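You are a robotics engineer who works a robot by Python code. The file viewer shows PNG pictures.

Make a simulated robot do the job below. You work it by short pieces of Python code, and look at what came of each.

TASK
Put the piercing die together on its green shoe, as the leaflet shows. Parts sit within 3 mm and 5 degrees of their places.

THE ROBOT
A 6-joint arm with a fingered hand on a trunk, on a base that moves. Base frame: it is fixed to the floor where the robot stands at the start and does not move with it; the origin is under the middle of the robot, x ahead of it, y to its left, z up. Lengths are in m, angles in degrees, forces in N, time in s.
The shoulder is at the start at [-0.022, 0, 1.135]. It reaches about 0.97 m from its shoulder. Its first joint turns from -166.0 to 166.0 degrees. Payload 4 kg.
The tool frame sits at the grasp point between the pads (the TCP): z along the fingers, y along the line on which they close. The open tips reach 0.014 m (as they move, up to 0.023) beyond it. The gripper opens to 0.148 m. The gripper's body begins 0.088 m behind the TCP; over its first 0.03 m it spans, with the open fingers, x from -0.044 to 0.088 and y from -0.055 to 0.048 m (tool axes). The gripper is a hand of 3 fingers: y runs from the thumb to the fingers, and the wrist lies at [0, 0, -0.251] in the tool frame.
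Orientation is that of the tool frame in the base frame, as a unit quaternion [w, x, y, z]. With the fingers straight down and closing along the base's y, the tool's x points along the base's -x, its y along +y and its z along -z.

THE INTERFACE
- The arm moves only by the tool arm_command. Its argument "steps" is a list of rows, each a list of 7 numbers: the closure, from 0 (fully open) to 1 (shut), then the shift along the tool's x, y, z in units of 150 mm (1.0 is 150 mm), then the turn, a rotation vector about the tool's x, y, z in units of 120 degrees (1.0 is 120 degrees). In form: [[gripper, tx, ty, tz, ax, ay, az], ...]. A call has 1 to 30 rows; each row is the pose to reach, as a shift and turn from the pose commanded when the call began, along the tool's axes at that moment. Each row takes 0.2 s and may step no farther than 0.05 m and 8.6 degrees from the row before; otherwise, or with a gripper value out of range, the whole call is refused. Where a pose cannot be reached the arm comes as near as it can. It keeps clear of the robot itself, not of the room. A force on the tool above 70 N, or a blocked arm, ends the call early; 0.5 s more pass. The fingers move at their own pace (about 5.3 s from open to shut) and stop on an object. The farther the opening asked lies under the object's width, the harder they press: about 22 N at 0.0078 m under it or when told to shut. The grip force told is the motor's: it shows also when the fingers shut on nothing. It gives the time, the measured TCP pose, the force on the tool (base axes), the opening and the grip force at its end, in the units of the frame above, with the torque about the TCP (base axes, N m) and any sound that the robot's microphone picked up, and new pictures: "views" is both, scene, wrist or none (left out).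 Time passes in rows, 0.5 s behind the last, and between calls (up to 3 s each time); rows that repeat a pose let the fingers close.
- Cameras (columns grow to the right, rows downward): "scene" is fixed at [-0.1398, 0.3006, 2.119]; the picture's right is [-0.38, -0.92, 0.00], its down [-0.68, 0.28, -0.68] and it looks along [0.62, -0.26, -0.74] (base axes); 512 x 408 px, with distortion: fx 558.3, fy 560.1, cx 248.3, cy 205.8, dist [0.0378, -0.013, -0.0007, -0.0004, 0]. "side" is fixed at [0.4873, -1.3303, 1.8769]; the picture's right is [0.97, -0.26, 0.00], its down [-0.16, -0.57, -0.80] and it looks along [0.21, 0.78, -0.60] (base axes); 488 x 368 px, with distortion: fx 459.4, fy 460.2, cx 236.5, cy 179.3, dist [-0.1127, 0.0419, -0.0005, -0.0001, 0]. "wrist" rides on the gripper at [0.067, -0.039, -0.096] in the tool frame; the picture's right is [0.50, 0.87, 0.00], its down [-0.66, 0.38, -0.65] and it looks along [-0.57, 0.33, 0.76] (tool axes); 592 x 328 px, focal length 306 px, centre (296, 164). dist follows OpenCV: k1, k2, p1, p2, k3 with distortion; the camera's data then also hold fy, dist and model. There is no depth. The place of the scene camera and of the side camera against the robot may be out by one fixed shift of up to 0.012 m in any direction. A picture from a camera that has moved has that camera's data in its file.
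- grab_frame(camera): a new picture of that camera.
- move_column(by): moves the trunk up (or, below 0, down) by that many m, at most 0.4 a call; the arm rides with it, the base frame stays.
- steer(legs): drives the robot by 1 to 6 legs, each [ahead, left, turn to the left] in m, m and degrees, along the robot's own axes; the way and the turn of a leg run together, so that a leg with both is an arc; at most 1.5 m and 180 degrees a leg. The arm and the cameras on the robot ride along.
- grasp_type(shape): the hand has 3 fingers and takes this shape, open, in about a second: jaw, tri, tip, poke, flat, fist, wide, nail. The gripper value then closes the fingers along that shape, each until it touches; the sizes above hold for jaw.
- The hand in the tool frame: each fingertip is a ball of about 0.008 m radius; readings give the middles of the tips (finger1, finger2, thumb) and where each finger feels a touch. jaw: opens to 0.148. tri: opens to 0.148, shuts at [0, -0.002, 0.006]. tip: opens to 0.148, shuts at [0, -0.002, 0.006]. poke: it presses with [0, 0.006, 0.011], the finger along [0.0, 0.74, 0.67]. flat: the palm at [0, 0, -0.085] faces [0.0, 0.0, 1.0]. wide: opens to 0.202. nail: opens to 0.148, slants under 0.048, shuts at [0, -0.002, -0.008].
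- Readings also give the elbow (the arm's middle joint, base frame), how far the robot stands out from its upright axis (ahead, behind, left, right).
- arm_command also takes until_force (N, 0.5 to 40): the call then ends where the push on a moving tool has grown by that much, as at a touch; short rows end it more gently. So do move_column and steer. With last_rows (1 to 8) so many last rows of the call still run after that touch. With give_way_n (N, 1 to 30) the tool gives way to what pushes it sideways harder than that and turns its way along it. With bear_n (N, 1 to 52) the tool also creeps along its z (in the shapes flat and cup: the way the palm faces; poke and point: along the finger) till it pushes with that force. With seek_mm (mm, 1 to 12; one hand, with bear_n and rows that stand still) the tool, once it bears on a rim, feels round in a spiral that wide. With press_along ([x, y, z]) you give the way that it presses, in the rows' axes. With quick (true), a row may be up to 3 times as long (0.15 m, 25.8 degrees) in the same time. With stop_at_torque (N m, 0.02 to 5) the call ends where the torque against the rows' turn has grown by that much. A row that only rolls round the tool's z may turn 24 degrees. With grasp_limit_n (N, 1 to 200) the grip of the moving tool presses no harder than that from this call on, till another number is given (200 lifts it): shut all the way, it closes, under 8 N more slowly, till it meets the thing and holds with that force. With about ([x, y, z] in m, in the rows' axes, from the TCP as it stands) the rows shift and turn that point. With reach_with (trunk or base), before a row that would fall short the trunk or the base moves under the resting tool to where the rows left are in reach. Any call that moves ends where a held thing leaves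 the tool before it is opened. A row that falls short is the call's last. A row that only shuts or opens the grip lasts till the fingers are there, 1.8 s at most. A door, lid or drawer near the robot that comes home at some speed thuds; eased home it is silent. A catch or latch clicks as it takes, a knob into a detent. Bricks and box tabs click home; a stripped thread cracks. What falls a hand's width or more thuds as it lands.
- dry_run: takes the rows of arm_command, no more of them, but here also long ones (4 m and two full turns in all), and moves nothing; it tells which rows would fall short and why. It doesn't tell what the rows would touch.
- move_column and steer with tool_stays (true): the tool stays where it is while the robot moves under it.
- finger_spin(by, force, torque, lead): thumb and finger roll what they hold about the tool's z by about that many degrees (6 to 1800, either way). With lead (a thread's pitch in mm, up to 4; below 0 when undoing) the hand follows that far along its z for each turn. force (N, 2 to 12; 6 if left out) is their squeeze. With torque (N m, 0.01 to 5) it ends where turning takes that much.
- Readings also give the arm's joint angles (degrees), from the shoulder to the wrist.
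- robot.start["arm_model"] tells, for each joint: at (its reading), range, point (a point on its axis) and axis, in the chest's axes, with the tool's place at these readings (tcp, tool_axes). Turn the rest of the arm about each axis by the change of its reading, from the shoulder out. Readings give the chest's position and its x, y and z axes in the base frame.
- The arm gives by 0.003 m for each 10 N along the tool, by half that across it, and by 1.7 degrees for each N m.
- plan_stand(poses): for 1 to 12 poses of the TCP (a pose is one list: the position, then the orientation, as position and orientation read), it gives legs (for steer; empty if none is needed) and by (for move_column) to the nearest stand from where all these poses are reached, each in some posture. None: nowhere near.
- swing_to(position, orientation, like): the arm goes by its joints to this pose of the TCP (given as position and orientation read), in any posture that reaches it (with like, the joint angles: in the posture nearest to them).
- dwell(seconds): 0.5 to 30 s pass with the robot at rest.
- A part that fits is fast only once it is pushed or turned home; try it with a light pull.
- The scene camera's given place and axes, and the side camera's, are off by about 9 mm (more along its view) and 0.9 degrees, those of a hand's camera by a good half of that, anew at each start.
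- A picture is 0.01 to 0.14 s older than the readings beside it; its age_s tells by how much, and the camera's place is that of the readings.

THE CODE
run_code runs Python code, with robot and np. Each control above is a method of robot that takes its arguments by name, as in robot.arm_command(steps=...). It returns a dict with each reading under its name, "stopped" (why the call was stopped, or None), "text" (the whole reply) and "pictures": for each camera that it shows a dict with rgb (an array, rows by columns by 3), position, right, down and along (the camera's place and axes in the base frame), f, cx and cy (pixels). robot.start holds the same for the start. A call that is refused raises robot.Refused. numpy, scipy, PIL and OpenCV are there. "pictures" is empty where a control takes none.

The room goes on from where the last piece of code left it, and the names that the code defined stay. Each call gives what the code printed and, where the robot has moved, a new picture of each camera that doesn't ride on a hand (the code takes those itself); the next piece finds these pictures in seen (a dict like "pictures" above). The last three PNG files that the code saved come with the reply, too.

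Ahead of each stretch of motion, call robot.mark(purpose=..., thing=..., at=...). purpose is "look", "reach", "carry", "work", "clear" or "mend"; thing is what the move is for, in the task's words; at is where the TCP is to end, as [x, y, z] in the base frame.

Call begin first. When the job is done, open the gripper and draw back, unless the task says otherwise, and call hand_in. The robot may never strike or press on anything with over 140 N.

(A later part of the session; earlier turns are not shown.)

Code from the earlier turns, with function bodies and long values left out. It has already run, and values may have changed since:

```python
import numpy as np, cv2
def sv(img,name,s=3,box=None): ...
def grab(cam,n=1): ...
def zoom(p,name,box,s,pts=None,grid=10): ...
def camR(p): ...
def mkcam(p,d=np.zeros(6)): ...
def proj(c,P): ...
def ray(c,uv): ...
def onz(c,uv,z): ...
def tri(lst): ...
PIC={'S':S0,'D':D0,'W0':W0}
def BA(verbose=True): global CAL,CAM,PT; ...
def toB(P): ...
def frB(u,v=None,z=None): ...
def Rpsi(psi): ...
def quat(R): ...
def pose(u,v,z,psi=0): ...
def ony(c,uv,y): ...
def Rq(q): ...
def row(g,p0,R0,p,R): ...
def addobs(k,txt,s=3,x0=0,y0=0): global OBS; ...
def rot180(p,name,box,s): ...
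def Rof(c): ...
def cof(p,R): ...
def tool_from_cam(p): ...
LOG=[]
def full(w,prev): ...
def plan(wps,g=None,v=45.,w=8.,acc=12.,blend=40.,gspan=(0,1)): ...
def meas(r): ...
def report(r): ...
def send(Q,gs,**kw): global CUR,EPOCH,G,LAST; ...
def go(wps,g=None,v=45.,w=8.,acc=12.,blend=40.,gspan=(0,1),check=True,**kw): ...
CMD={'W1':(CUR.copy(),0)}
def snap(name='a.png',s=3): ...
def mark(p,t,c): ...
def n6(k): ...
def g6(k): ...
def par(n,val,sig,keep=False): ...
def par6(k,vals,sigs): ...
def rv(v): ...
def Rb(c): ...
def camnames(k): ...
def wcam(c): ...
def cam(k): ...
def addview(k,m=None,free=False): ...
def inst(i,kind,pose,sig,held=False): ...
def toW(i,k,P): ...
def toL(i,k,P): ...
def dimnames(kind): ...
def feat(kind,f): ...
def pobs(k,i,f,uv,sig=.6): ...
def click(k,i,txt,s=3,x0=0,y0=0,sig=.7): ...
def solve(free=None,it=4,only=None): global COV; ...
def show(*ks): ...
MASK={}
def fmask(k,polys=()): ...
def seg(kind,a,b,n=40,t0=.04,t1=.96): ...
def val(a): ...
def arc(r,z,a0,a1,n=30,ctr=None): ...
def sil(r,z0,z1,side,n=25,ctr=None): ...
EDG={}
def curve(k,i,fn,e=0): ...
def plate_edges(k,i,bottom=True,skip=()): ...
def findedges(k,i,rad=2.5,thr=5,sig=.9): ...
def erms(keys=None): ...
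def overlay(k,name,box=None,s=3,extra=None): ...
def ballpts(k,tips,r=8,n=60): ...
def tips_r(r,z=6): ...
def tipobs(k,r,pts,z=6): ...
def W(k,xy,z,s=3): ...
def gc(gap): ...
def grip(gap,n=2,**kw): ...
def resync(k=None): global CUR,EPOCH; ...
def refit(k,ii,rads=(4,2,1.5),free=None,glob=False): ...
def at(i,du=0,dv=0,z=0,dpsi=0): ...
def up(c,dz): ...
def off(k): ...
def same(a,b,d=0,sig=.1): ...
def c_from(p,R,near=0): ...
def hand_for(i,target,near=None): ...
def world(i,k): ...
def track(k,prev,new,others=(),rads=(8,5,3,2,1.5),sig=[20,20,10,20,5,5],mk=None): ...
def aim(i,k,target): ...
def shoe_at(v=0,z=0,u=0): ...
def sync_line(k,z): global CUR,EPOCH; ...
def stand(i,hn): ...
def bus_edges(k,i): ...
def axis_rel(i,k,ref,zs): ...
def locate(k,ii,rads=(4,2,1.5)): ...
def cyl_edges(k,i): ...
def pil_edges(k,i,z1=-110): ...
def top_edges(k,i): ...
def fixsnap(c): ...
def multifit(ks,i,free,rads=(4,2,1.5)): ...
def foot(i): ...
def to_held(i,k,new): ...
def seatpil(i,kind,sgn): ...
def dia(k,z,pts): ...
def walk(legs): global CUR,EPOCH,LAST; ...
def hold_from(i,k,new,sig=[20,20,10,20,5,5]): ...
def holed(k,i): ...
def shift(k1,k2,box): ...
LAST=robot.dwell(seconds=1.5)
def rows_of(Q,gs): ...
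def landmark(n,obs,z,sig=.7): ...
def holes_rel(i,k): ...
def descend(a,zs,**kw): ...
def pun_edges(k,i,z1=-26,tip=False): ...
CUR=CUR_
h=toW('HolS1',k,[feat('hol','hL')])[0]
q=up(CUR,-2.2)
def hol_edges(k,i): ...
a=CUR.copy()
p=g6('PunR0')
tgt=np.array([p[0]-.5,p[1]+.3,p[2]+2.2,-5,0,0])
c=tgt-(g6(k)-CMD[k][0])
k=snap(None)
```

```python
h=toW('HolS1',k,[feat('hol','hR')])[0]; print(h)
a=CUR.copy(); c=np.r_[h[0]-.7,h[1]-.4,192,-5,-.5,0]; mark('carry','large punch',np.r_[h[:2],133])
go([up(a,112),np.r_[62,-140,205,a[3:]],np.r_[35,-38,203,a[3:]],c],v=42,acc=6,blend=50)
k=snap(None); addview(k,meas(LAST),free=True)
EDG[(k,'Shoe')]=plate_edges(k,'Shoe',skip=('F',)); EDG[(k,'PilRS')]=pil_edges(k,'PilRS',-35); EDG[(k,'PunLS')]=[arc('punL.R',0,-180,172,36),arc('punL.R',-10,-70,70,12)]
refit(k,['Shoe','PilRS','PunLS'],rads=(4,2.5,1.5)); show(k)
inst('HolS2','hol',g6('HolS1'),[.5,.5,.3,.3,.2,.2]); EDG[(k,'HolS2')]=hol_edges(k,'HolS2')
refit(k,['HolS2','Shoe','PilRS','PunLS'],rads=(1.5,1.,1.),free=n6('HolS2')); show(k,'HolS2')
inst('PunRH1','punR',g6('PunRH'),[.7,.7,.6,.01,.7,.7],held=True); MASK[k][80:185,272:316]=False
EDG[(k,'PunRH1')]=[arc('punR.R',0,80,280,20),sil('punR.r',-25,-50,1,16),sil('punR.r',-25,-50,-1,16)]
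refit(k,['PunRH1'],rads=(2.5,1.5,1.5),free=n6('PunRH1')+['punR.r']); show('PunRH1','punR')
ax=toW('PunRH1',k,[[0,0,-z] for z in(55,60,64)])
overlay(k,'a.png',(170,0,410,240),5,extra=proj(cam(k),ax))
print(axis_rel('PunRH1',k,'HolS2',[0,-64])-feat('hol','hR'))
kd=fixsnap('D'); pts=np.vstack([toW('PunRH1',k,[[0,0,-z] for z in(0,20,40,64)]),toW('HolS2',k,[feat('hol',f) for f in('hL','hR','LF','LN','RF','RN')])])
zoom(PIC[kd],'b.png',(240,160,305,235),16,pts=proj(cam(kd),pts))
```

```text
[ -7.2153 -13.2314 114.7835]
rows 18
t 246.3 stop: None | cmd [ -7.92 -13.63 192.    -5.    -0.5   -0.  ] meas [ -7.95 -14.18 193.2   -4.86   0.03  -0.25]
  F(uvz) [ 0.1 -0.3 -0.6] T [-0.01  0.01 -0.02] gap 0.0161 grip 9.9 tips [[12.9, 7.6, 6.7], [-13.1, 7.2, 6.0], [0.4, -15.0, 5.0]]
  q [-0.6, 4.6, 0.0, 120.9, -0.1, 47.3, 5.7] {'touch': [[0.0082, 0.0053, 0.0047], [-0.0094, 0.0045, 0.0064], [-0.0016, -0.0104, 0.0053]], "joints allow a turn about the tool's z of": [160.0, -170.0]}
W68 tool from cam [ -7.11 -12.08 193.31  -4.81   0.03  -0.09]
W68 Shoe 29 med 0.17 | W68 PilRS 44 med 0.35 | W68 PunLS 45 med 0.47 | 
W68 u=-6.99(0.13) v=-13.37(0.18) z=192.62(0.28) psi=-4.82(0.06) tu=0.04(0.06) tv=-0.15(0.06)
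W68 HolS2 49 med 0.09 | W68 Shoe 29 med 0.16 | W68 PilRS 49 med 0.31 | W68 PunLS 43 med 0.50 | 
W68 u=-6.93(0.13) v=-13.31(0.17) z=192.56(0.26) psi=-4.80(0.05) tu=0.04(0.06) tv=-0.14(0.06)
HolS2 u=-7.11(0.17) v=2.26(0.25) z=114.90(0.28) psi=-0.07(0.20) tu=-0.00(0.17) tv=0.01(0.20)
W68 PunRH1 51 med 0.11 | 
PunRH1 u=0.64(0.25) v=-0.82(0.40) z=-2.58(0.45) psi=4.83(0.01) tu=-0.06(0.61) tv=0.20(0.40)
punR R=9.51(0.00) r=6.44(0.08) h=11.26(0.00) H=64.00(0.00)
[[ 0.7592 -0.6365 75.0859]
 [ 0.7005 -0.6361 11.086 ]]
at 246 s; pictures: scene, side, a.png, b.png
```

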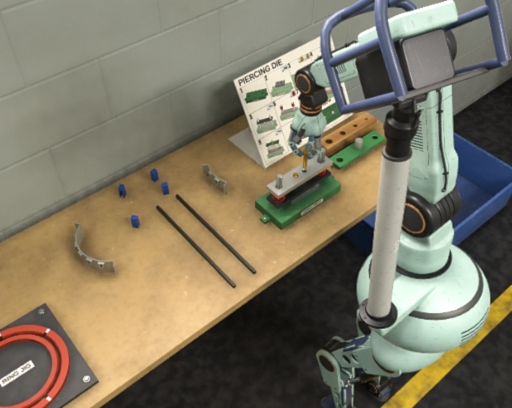

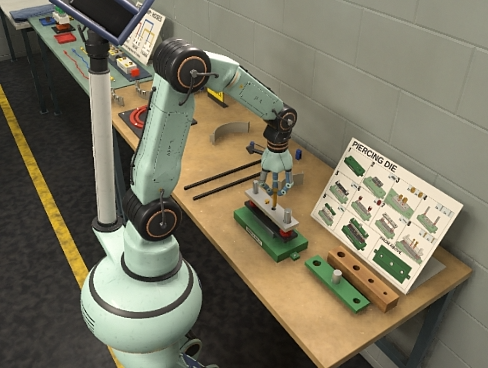

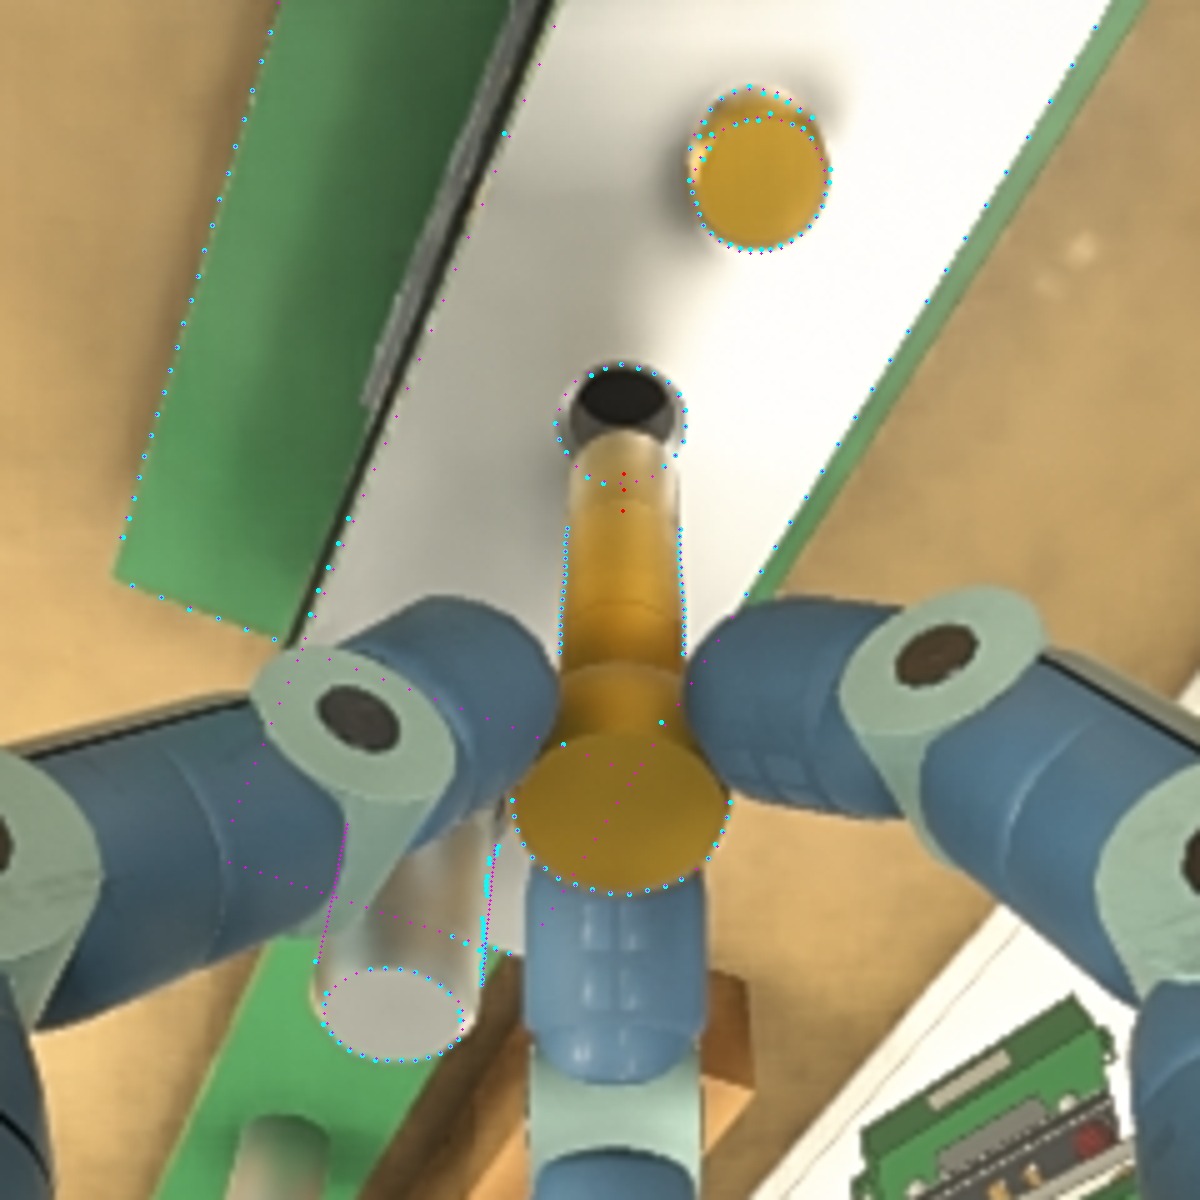

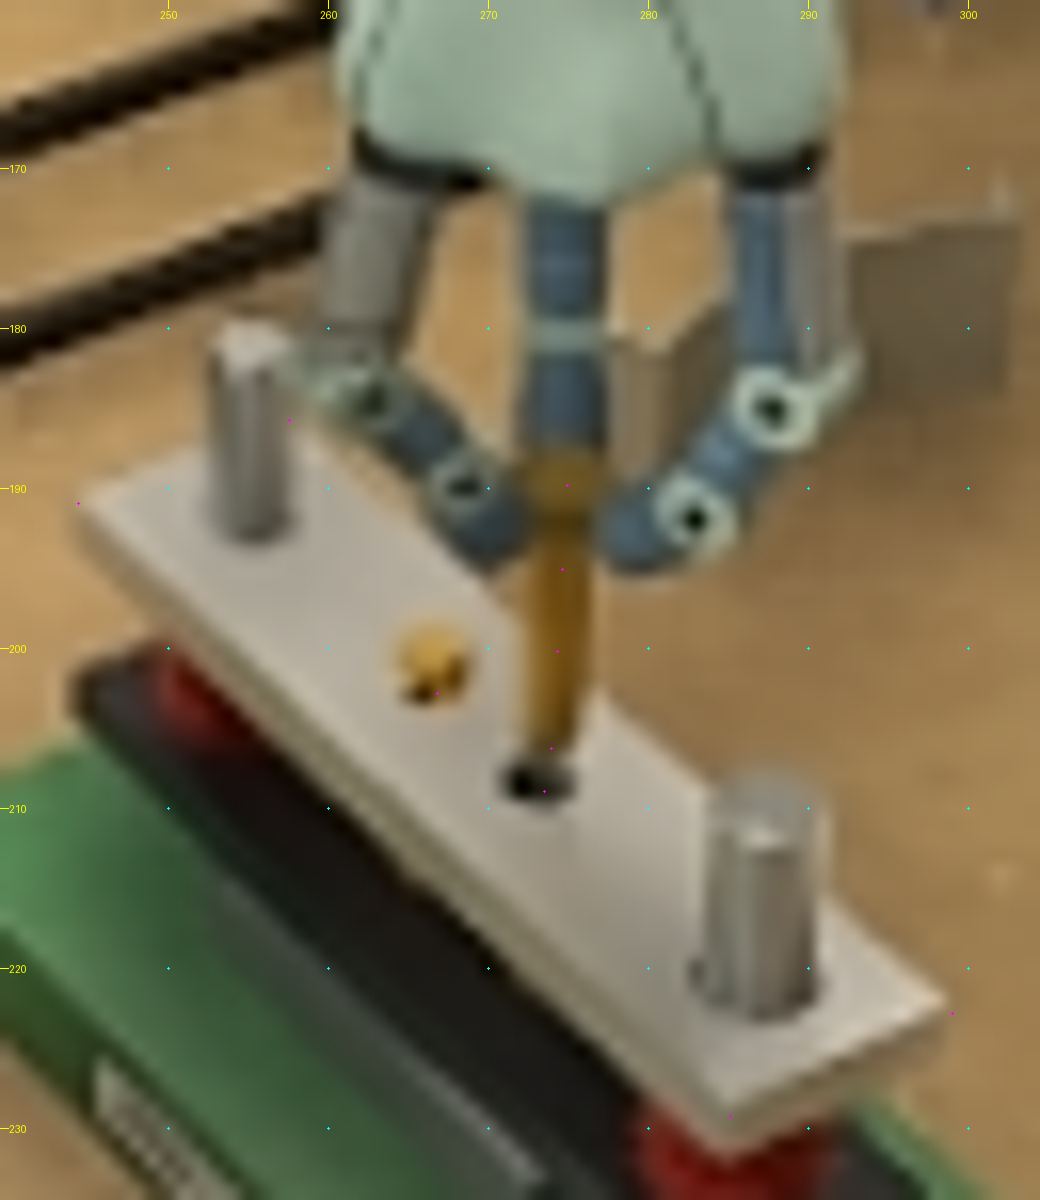

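```python
a=CUR+np.array([-.8,.7,-6,0,0,0])
descend(a,[(175,2.5),(131.6,4.6)],until_force=3.5)
k=snap('a.png'); addview(k,meas(LAST),free=True)
```

```text
rows 17
t 250.2 stop: None | cmd [ -8.72 -12.93 131.6   -5.    -0.5   -0.  ] meas [ -9.84 -12.86 132.7   -4.86   0.13  -0.19]
  F(uvz) [ 0.8  0.1 -1.6] T [ 0.08 -0.02  0.  ] gap 0.0161 grip 9.8 tips [[12.9, 7.6, 6.7], [-13.1, 7.2, 6.0], [0.4, -15.0, 5.0]]
  q [-0.6, 10.9, 0.0, 124.5, 0.0, 37.4, 5.7] {'touch': [[0.0089, 0.0052, 0.0061], [-0.0089, 0.0049, 0.0062], [-0.001, -0.0093, 0.0057]], "joints allow a turn about the tool's z of": [160.0, -180.0]}
W69 tool from cam [ -8.74 -11.12 132.23  -4.81   0.01  -0.06]
at 250 s; pictures: scene, side, a.png
```

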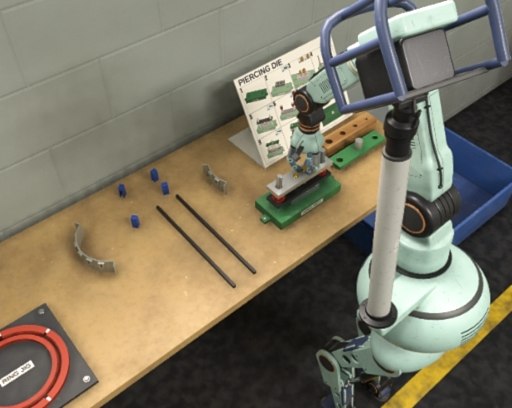

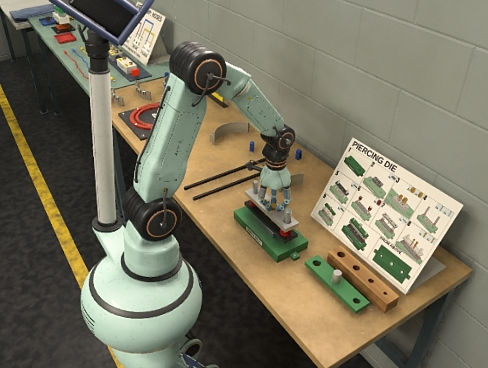

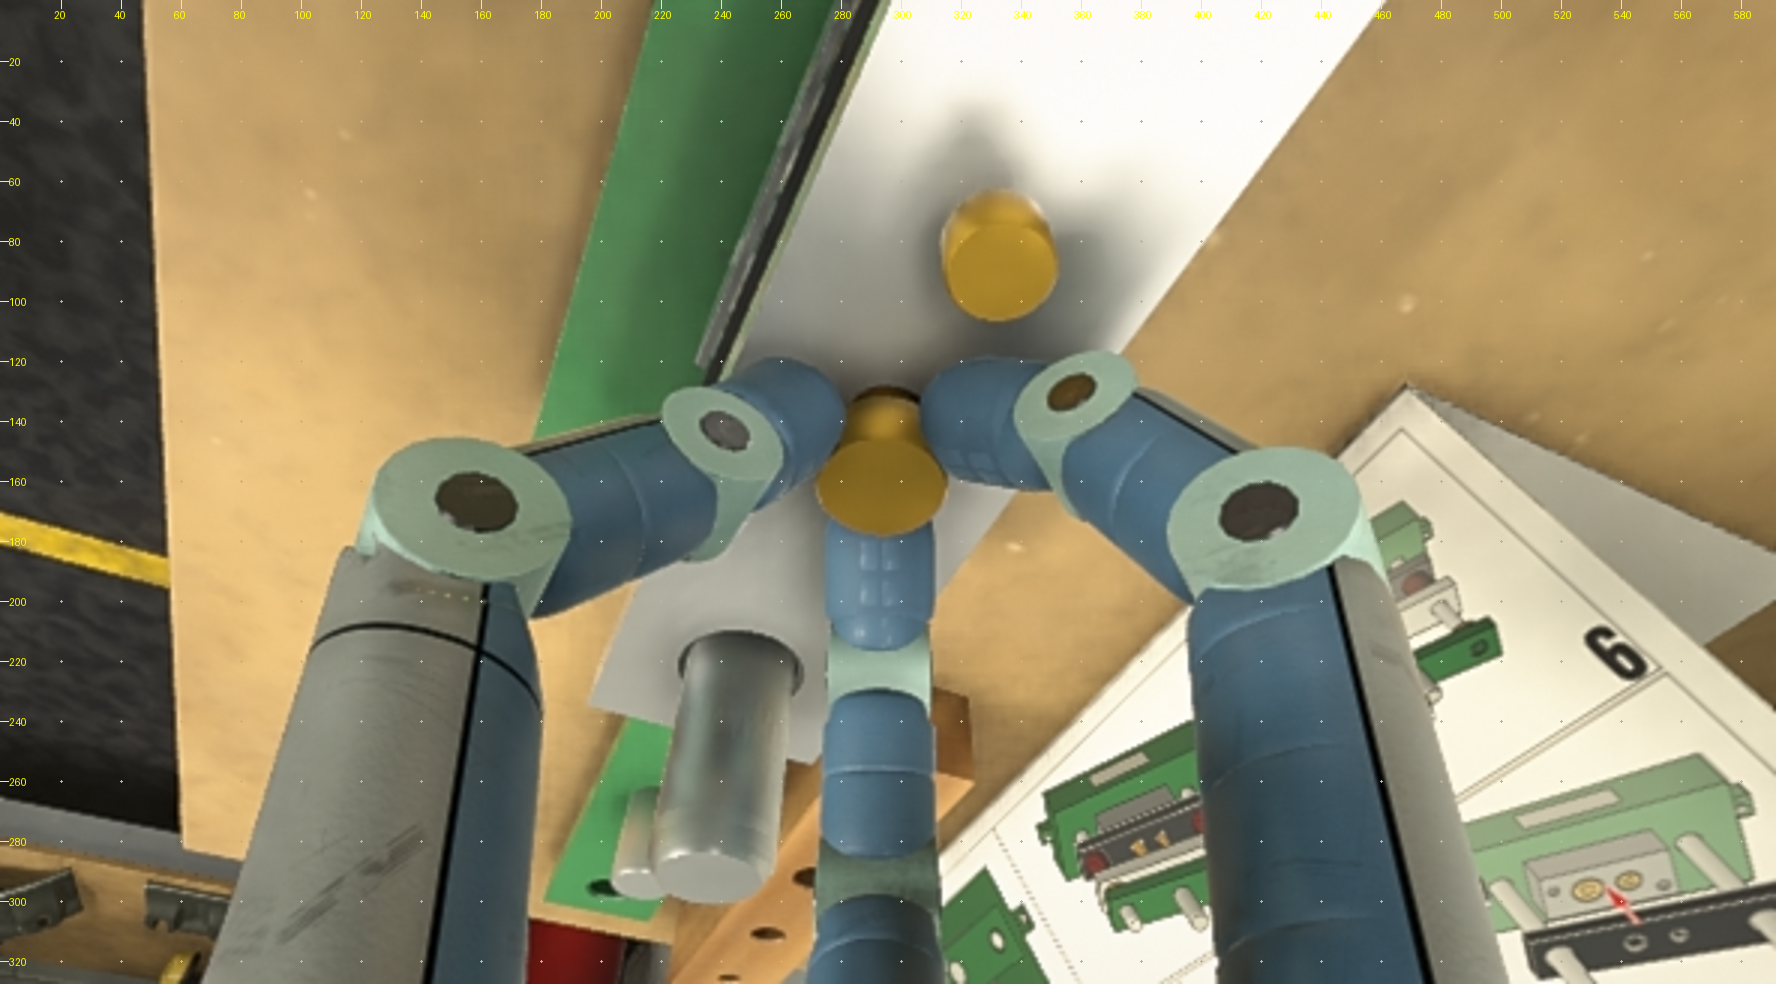

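```python
mark('clear','large punch',np.r_[CUR[:2],205])
grip(32,n=1)
k=snap(None); addview(k,meas(LAST),free=True)
EDG[(k,'HolS2')]=plate_edges(k,'HolS2',bottom=False)
EDG[(k,'Shoe')]=plate_edges(k,'Shoe',skip=('F',)); EDG[(k,'PilRS')]=pil_edges(k,'PilRS',-35); EDG[(k,'PunLS')]=EDG[('W68','PunLS')]
refit(k,['Shoe','PilRS','PunLS'],rads=(5,3,2)); refit(k,['HolS2','Shoe','PilRS','PunLS'],rads=(1.5,1.5)); show(k)
inst('PunRS','punR',np.r_[h[:2],h[2]+10,0,0,0],[.5,.5,4,.01,1,1]); EDG[(k,'PunRS')]=[arc('punR.R',0,-180,172,36),arc('punR.R',-10,-70,70,12)]
refit(k,['PunRS'],rads=(3,2,1.5),free=n6('PunRS')); show('PunRS'); overlay(k,'a.png')
kd=fixsnap('D'); zoom(PIC[kd],'b.png',(290,235,410,325),10)
ks=fixsnap('S'); zoom(PIC[ks],'c.png',(250,100,400,235),8)
```

```text
t 251.2 stop: None | cmd [ -8.72 -12.93 131.6   -5.    -0.5   -0.  ] meas [ -9.9  -13.06 132.8   -4.86   0.13  -0.19]
  F(uvz) [-0.7 -0.1  0.2] T [-0.03  0.01  0.02] gap 0.0313 grip 0.0 tips [[20.5, 11.4, 5.9], [-21.0, 11.9, 5.7], [-0.2, -24.2, 5.6]]
  q [-0.6, 10.9, 0.0, 124.5, 0.0, 37.4, 5.7] {'mean force': [0.41, -0.08, -0.06], "joints allow a turn about the tool's z of": [160.0, -180.0]}
W70 tool from cam [ -8.8  -11.21 132.32  -4.82   0.01  -0.05]
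W70 Shoe 24 med 0.47 | W70 PilRS 80 med 0.26 | W70 PunLS 48 med 0.53 | 
W70 HolS2 51 med 0.25 | W70 Shoe 24 med 0.60 | W70 PilRS 82 med 0.32 | W70 PunLS 47 med 0.50 | 
W70 u=-8.20(0.06) v=-13.19(0.13) z=132.59(0.15) psi=-4.81(0.04) tu=0.09(0.06) tv=-0.06(0.05)
W70 PunRS 47 med 0.25 | 
PunRS u=-7.51(0.21) v=-13.24(0.37) z=124.87(0.55) psi=-0.00(0.01) tu=0.15(0.79) tv=0.27(0.84)
at 251 s; pictures: scene, side, a.png, b.png, c.png
```

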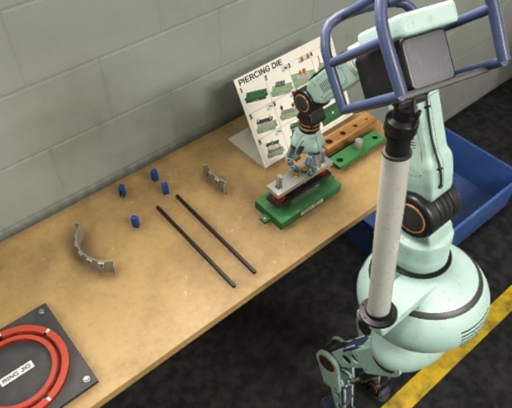

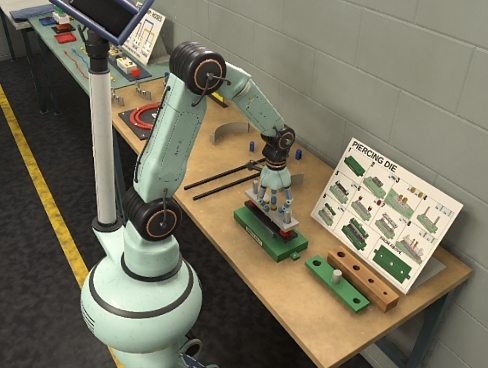

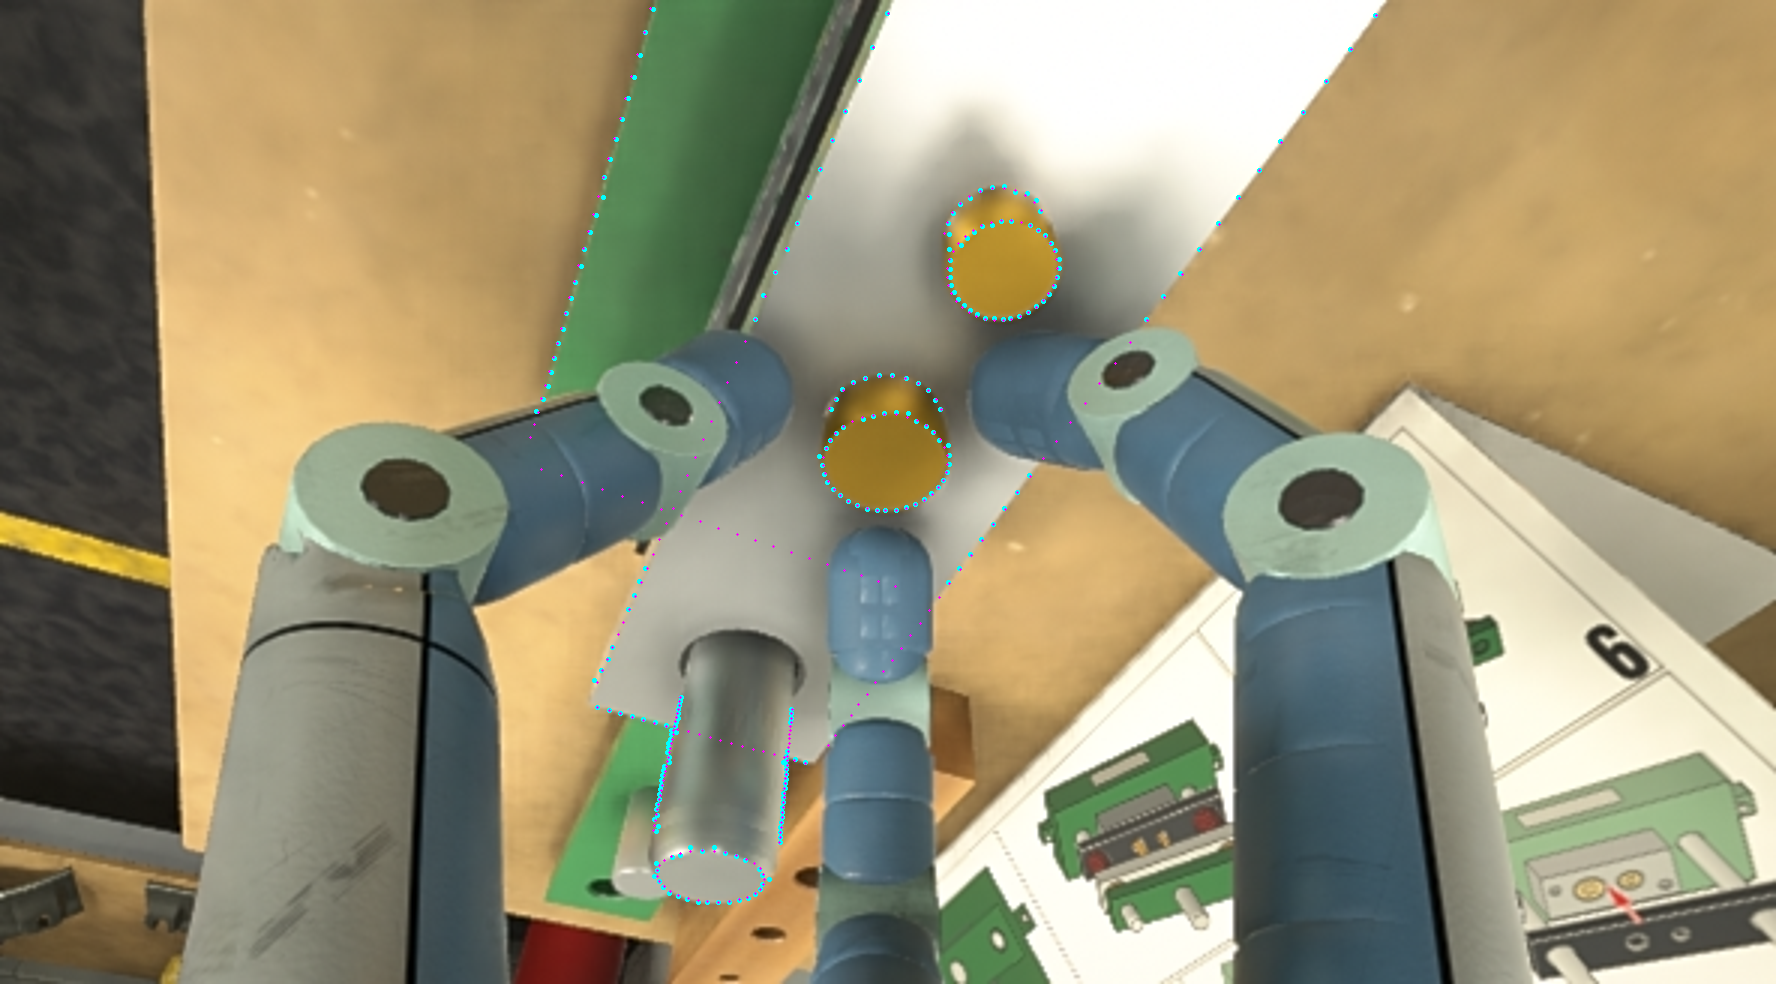

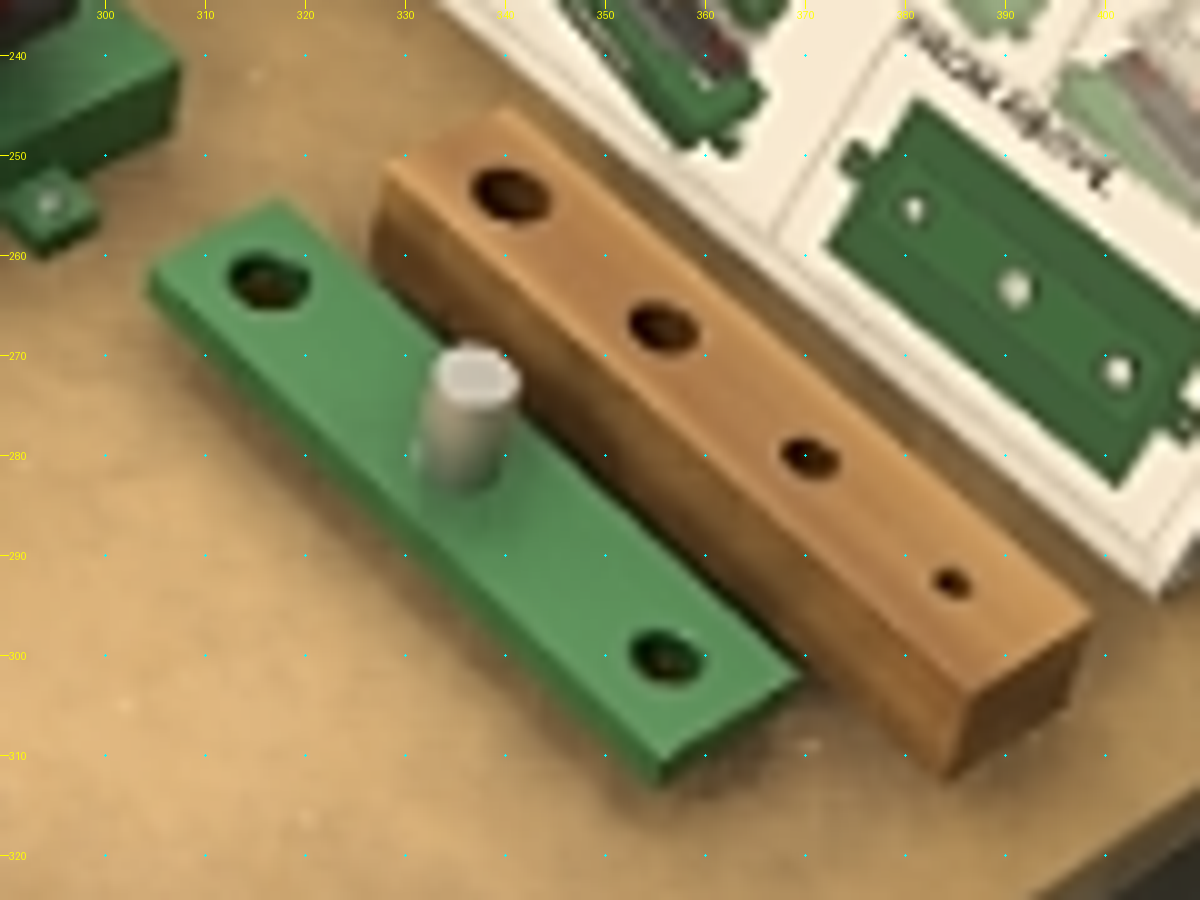

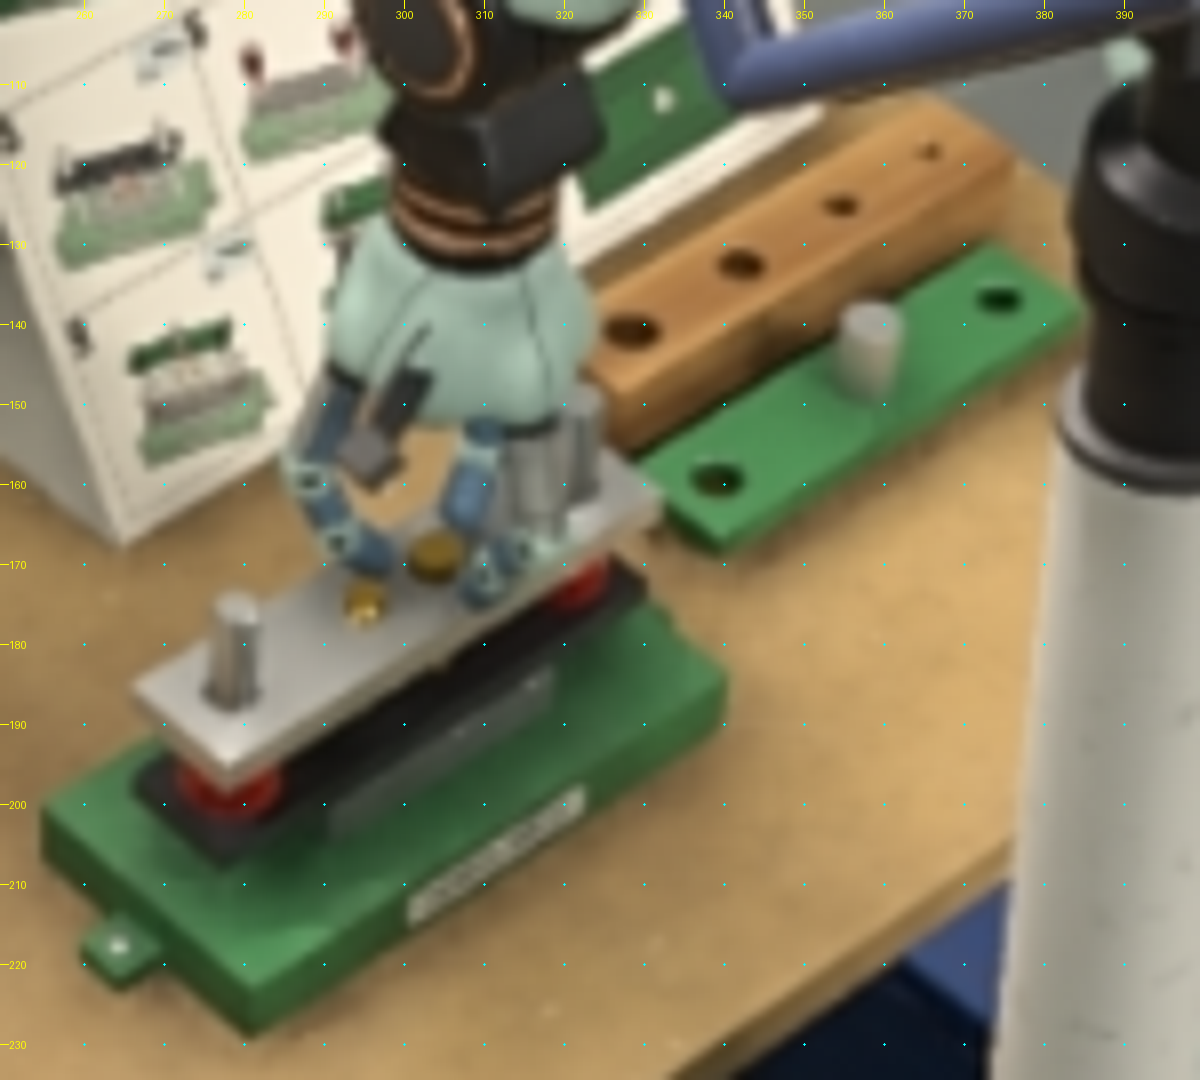

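```python
import re
for c_,m_,s_,e_,t_ in LOG:
    f=eval(re.search(r'wrist_force: (.*)',t_).group(1)); g_=float(re.search(r'grasp_force: (.*)',t_).group(1)); gap=float(re.search(r'finger_gap: (.*)',t_).group(1))
    if f[2]<-2.5: print(re.search(r'time_s: (.*)',t_).group(1),f,g_,gap,(m_-c_).round(1))
par('top.rpL',10.8,1.5); par('top.rpR',12.8,1.5)
for kk in('W66','W67'):
    EDG[(kk,'Top0')]=top_edges(kk,'Top0')+[arc('top.rpL',0,-180,165,24,ctr=lambda:feat('top','pL'))]
    findedges(kk,'Top0',rad=1.5,thr=3)
solve(free=['top.rpL','top.R']); show('top')
print([kk for kk in EDG if kk[1]=='Top0'])
```

```text
36.3 [-0.1, 0.4, -9.5] 18.1 0.0719 [ 0.4 -0.9 -2.1 -0.2  0.2 -0.2]
40.5 [0.4, 1.1, -9.4] 18.2 0.0714 [ 1.2 -1.6 -1.8  0.1  0.1  0.2]
43.7 [0.0, -0.1, -8.6] 17.6 0.0713 [ 1.7 -1.3  1.4 -0.2  0.1 -0.1]
82.5 [0.5, 0.4, -3.8] 15.7 0.0161 [ 0.4 -1.4  0.5  0.2 -0.  -0.2]
121.5 [1.3, 0.1, -9.2] 22.1 0.0482 [-0.6 -0.3 -2.6  0.1  0.1  0.5]
127.8 [0.2, -0.6, -8.7] 22.0 0.0468 [-0.6  0.8  0.5  0.2  0.4  0.1]
137.6 [0.8, -0.8, -9.6] 22.0 0.0472 [-0.4 -0.9 -0.8  0.1  0.3 -0.2]
144.1 [-0.3, -0.4, -7.2] 22.2 0.0472 [ 0.6 -1.3  3.9  0.1  0.3 -0. ]
205.0 [-0.4, 1.2, -10.8] 22.0 0.0475 [0.6 1.2 0.9 0.1 0.1 0. ]
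209.2 [0.2, 0.0, -11.7] 22.2 0.0475 [ 0.1 -1.3 -1.3  0.   0.3  0.1]
214.4 [-0.6, 0.3, -8.7] 22.3 0.047 [-0.3 -0.4  4.   0.3  0.1  0.3]
top L=220.19(0.00) W=52.32(0.00) T=13.96(0.00) H=36.64(0.00) R=11.51(0.10) rpL=10.94(0.10) rpR=12.80(0.00)
[('S', 'Top0'), ('D', 'Top0'), ('W1', 'Top0'), ('W12', 'Top0'), ('W13', 'Top0'), ('W22', 'Top0'), ('W24', 'Top0'), ('W25', 'Top0'), ('W27', 'Top0'), ('W26', 'Top0'), ('W28', 'Top0'), ('W45', 'Top0'), ('W46', 'Top0'), ('W60', 'Top0'), ('W61', 'Top0'), ('W62', 'Top0'), ('W66', 'Top0'), ('W67', 'Top0')]
at 251 s; pictures: none, as the robot has not moved
```

```python
p=g6('Top0'); c=np.array([p[0],p[1],96,-120,-.4,0]); mark('reach','top plate',np.r_[p[:2],52])
a=CUR.copy(); a[2]=215
go([a,np.r_[10,-160,205,-70,-.45,0],up(c,45)+np.array([-1,10,0,3,0,0]),c],g=gc(50),gspan=(.3,.6),v=45,w=8.3,acc=10,blend=35)
k=snap(None); addview(k,meas(LAST),free=True)
def topH(k,i): return top_edges(k,i)+[arc('top.r'+f,0,-180,165,24,ctr=lambda f=f:feat('top',f)) for f in('pL','pR')]
EDG[(k,'Top0')]=topH(k,'Top0')
refit(k,['Top0'],rads=(5,3,2,1.5),free=['top.R','top.rpR','top.H']); show(k,'top'); overlay(k,'a.png')
```

```text
rows 20
t 255.7 stop: None | cmd [  17.84 -288.32   96.   -120.     -0.4     0.  ] meas [  18.07 -289.6    95.8  -119.72    0.11   -0.05]
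  F(uvz) [ 0.3  0.2 -0.4] T [ 0.01 -0.03 -0.01] gap 0.0492 grip 0.0 tips [[29.1, 15.8, 5.3], [-28.3, 16.7, 6.4], [-1.1, -32.8, 6.0]]
  q [33.6, 28.1, 0.0, 104.3, 6.0, 41.9, 82.1] {"joints allow a turn about the tool's z of": [90.0, -250.0]}
W71 tool from cam [  19.26 -288.23   95.73 -119.79    0.04   -0.13]
W71 Top0 237 med 0.16 | 
W71 u=19.59(0.10) v=-288.84(0.12) z=96.41(0.13) psi=-119.78(0.04) tu=0.06(0.05) tv=-0.11(0.06)
top L=220.19(0.00) W=52.32(0.00) T=13.96(0.00) H=36.13(0.22) R=11.55(0.08) rpL=10.94(0.00) rpR=12.61(0.19)
at 256 s; pictures: scene, side, a.png
```

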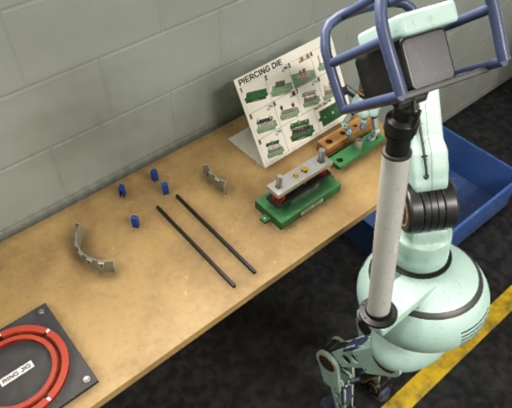

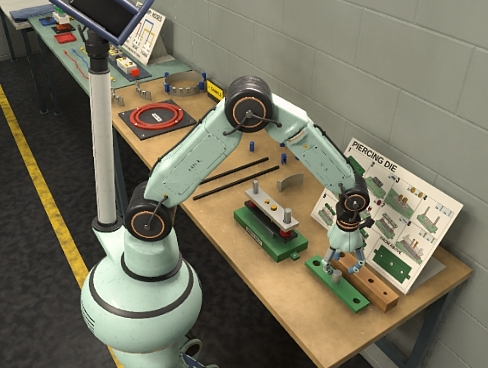

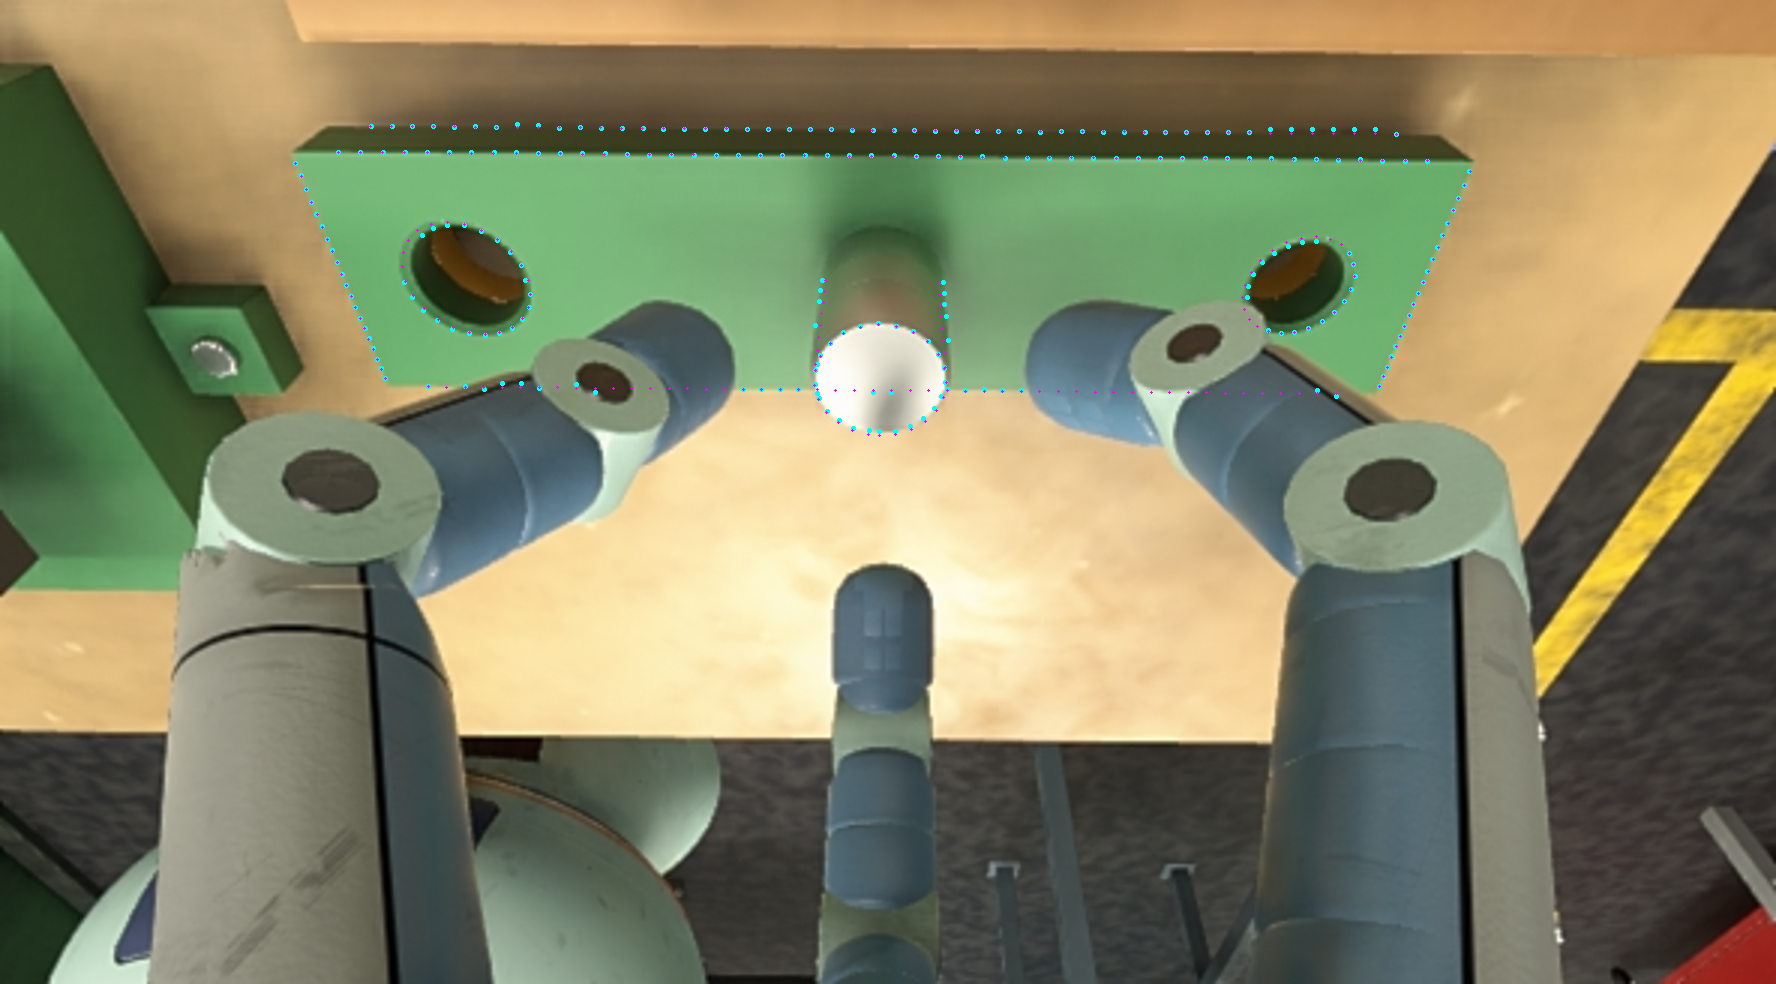

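```python
p=g6('Top0'); tgt=np.array([p[0]+.6,p[1]+.25,50.5,-120,0,0]); c=tgt-(g6(k)-CMD[k][0]); c[3:]=CUR[3:]; print(c)
go([c],g=gc(38),v=16,acc=5,grasp_limit_n=200)
grip(0,n=2,grasp_limit_n=200)
k=snap(None); addview(k,meas(LAST),free=True)
EDG[(k,'Top0')]=topH(k,'Top0')
refit(k,['Top0'],rads=(5,3,2,1.5)); show(k); overlay(k,'a.png')
hold_from('Top0',k,'TopH'); show('TopH')
```

```text
[  16.6787 -287.5541   50.0916 -120.       -0.4       0.    ]
rows 6
t 257.3 stop: None | cmd [  16.68 -287.55   50.09 -120.     -0.4     0.  ] meas [  17.77 -285.84   49.9  -119.72   -0.05   -0.11]
  F(uvz) [-0.2 -0.4 -0.9] T [-0.01 -0.03 -0.03] gap 0.0361 grip 0.0 tips [[21.3, 13.4, 5.2], [-23.2, 13.1, 6.0], [-0.6, -26.8, 5.8]]
  q [33.0, 32.9, 0.0, 105.4, 6.7, 35.9, 81.7] {"joints allow a turn about the tool's z of": [90.0, -250.0]}
t 258.8 stop: None | cmd [  16.68 -287.55   50.09 -120.     -0.4     0.  ] meas [  17.96 -285.9    49.4  -119.72   -0.05   -0.11]
  F(uvz) [ 1.2  0.2 -0.2] T [-0.03  0.02 -0.04] gap 0.0181 grip 15.2 tips [[15.7, 8.6, 5.6], [-16.4, 8.0, 5.6], [0.0, -15.3, 4.5]]
  q [33.0, 32.9, 0.0, 105.5, 6.7, 35.8, 81.8] {'mean force': [0.59, -0.07, 0.22], 'touch': [[0.0116, 0.0072, 0.0064], [-0.0108, 0.0064, 0.0059], [0.0, -0.0096, 0.0053]], "joints allow a turn about the tool's z of": [90.0, -250.0]}
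W72 tool from cam [  19.08 -285.08   50.11 -119.75   -0.03   -0.22]
W72 Top0 216 med 0.16 | 
W72 u=18.95(0.06) v=-286.02(0.10) z=49.06(0.08) psi=-119.74(0.04) tu=-0.04(0.05) tv=-0.17(0.06)
TopH u=2.57(0.00) v=0.11(0.00) z=-21.07(0.00) psi=-60.13(0.00) tu=-0.16(0.00) tv=-0.03(0.00)
at 259 s; pictures: scene, side, a.png
```

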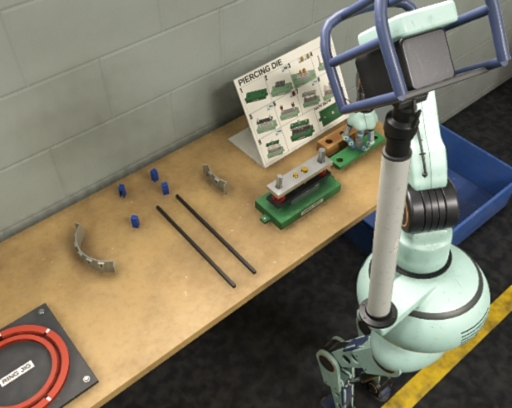

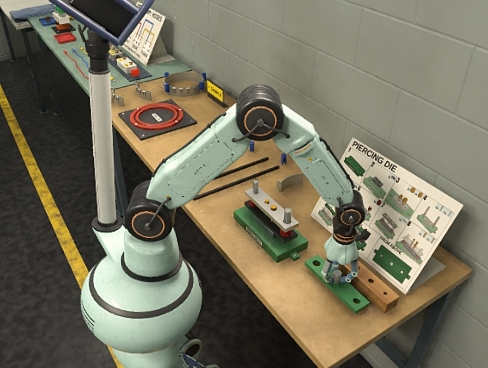

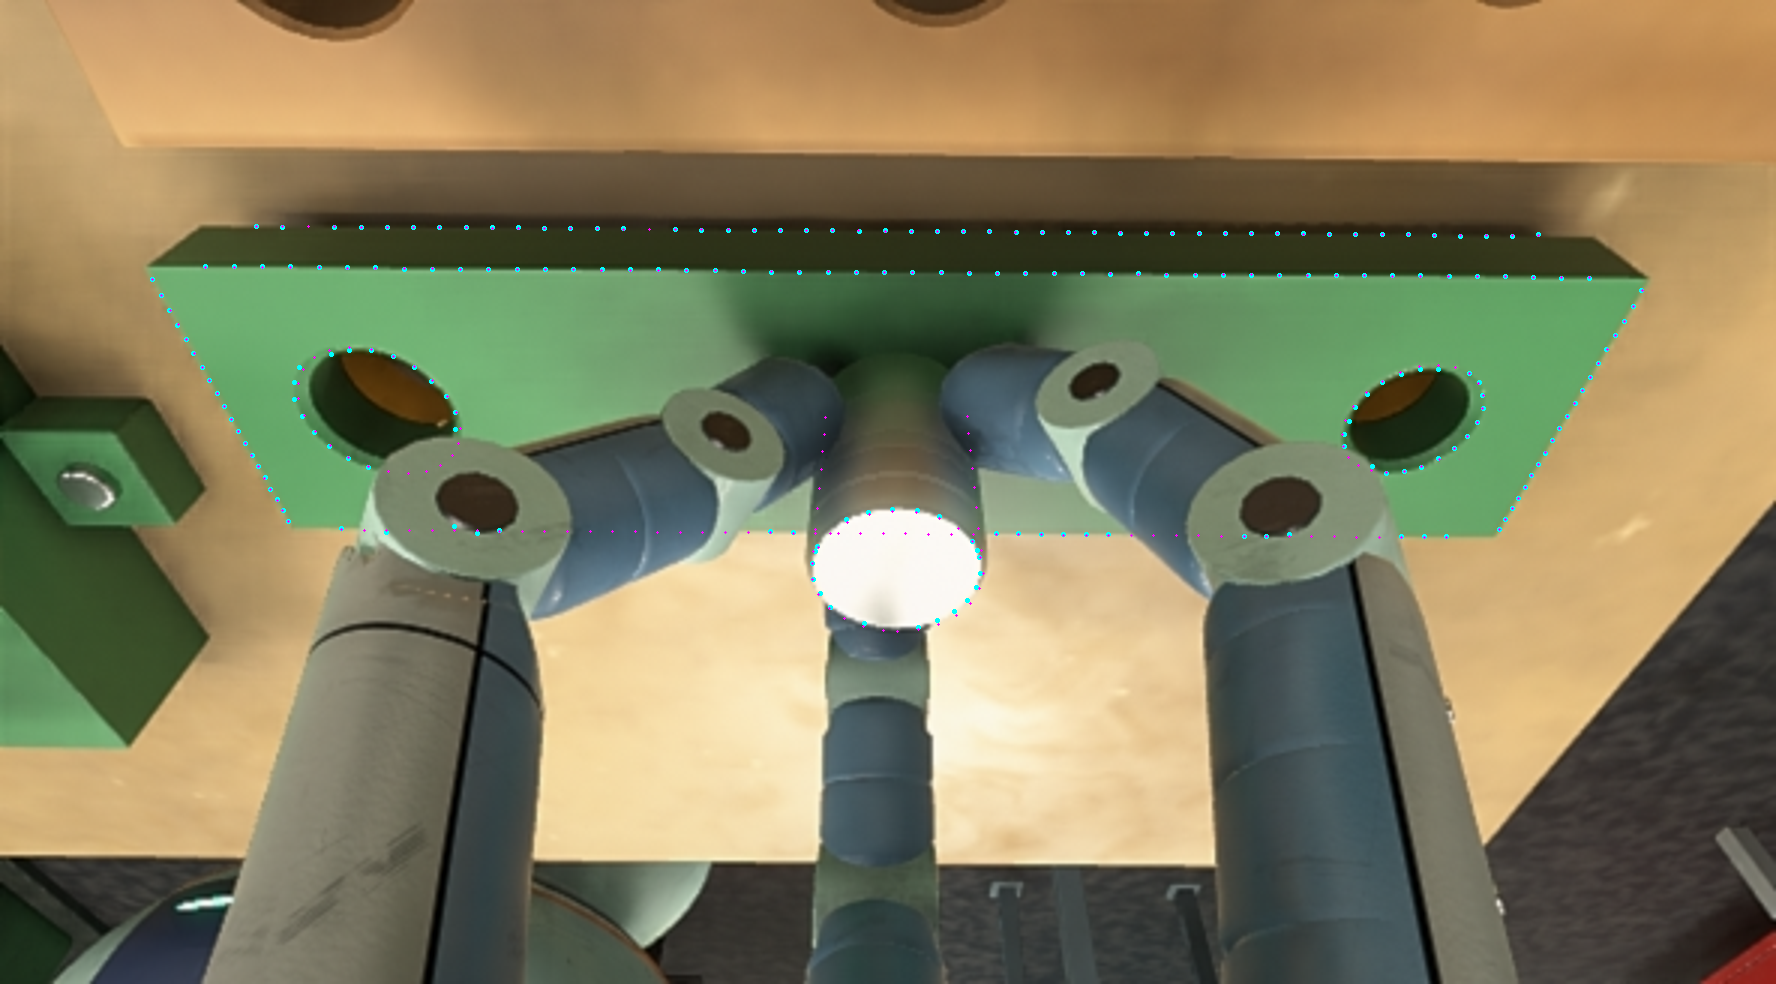

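```python
fin=shoe_at(z=125); mark('carry','top plate',fin)
send(np.array([up(CUR,z) for z in(1.5,4,7,11,15,18,20)]),np.ones(7))
k=snap(None); addview(k,meas(LAST),free=True)
track(k,'TopH','TopH1',mk=topH); overlay(k,'a.png'); print(world('TopH1',k))
```

```text
t 261.2 stop: None | cmd [  16.68 -287.55   70.09 -120.     -0.4     0.  ] meas [  18.51 -289.21   69.3  -119.72    0.11   -0.05]
  F(uvz) [ -0.7  -0.2 -14.1] T [0.03 0.01 0.  ] gap 0.0179 grip 22.4 tips [[15.7, 8.6, 5.6], [-15.3, 8.7, 6.1], [0.0, -15.3, 4.5]]
  q [33.4, 30.6, 0.0, 105.2, 6.5, 38.5, 81.7] {'touch': [[0.0123, 0.0073, 0.006], [-0.011, 0.0071, 0.0063], [0.0003, -0.0095, 0.0051]], "joints allow a turn about the tool's z of": [90.0, -250.0]}
W73 tool from cam [  18.28 -285.89   69.74 -119.93    0.12   -0.04]
W73 TopH1 195 med 0.17 | 
TopH1 u=2.79(0.10) v=-0.45(0.08) z=-23.18(0.16) psi=-58.74(0.06) tu=-0.57(0.18) tv=1.17(0.12)
W73 u=18.39(0.65) v=-287.55(0.65) z=69.52(0.65) psi=-119.82(0.06) tu=0.11(0.06) tv=-0.04(0.06)
[  16.6308 -289.6996   46.3309 -178.5626    1.4159   -0.129 ]
at 261 s; pictures: scene, side, a.png
```

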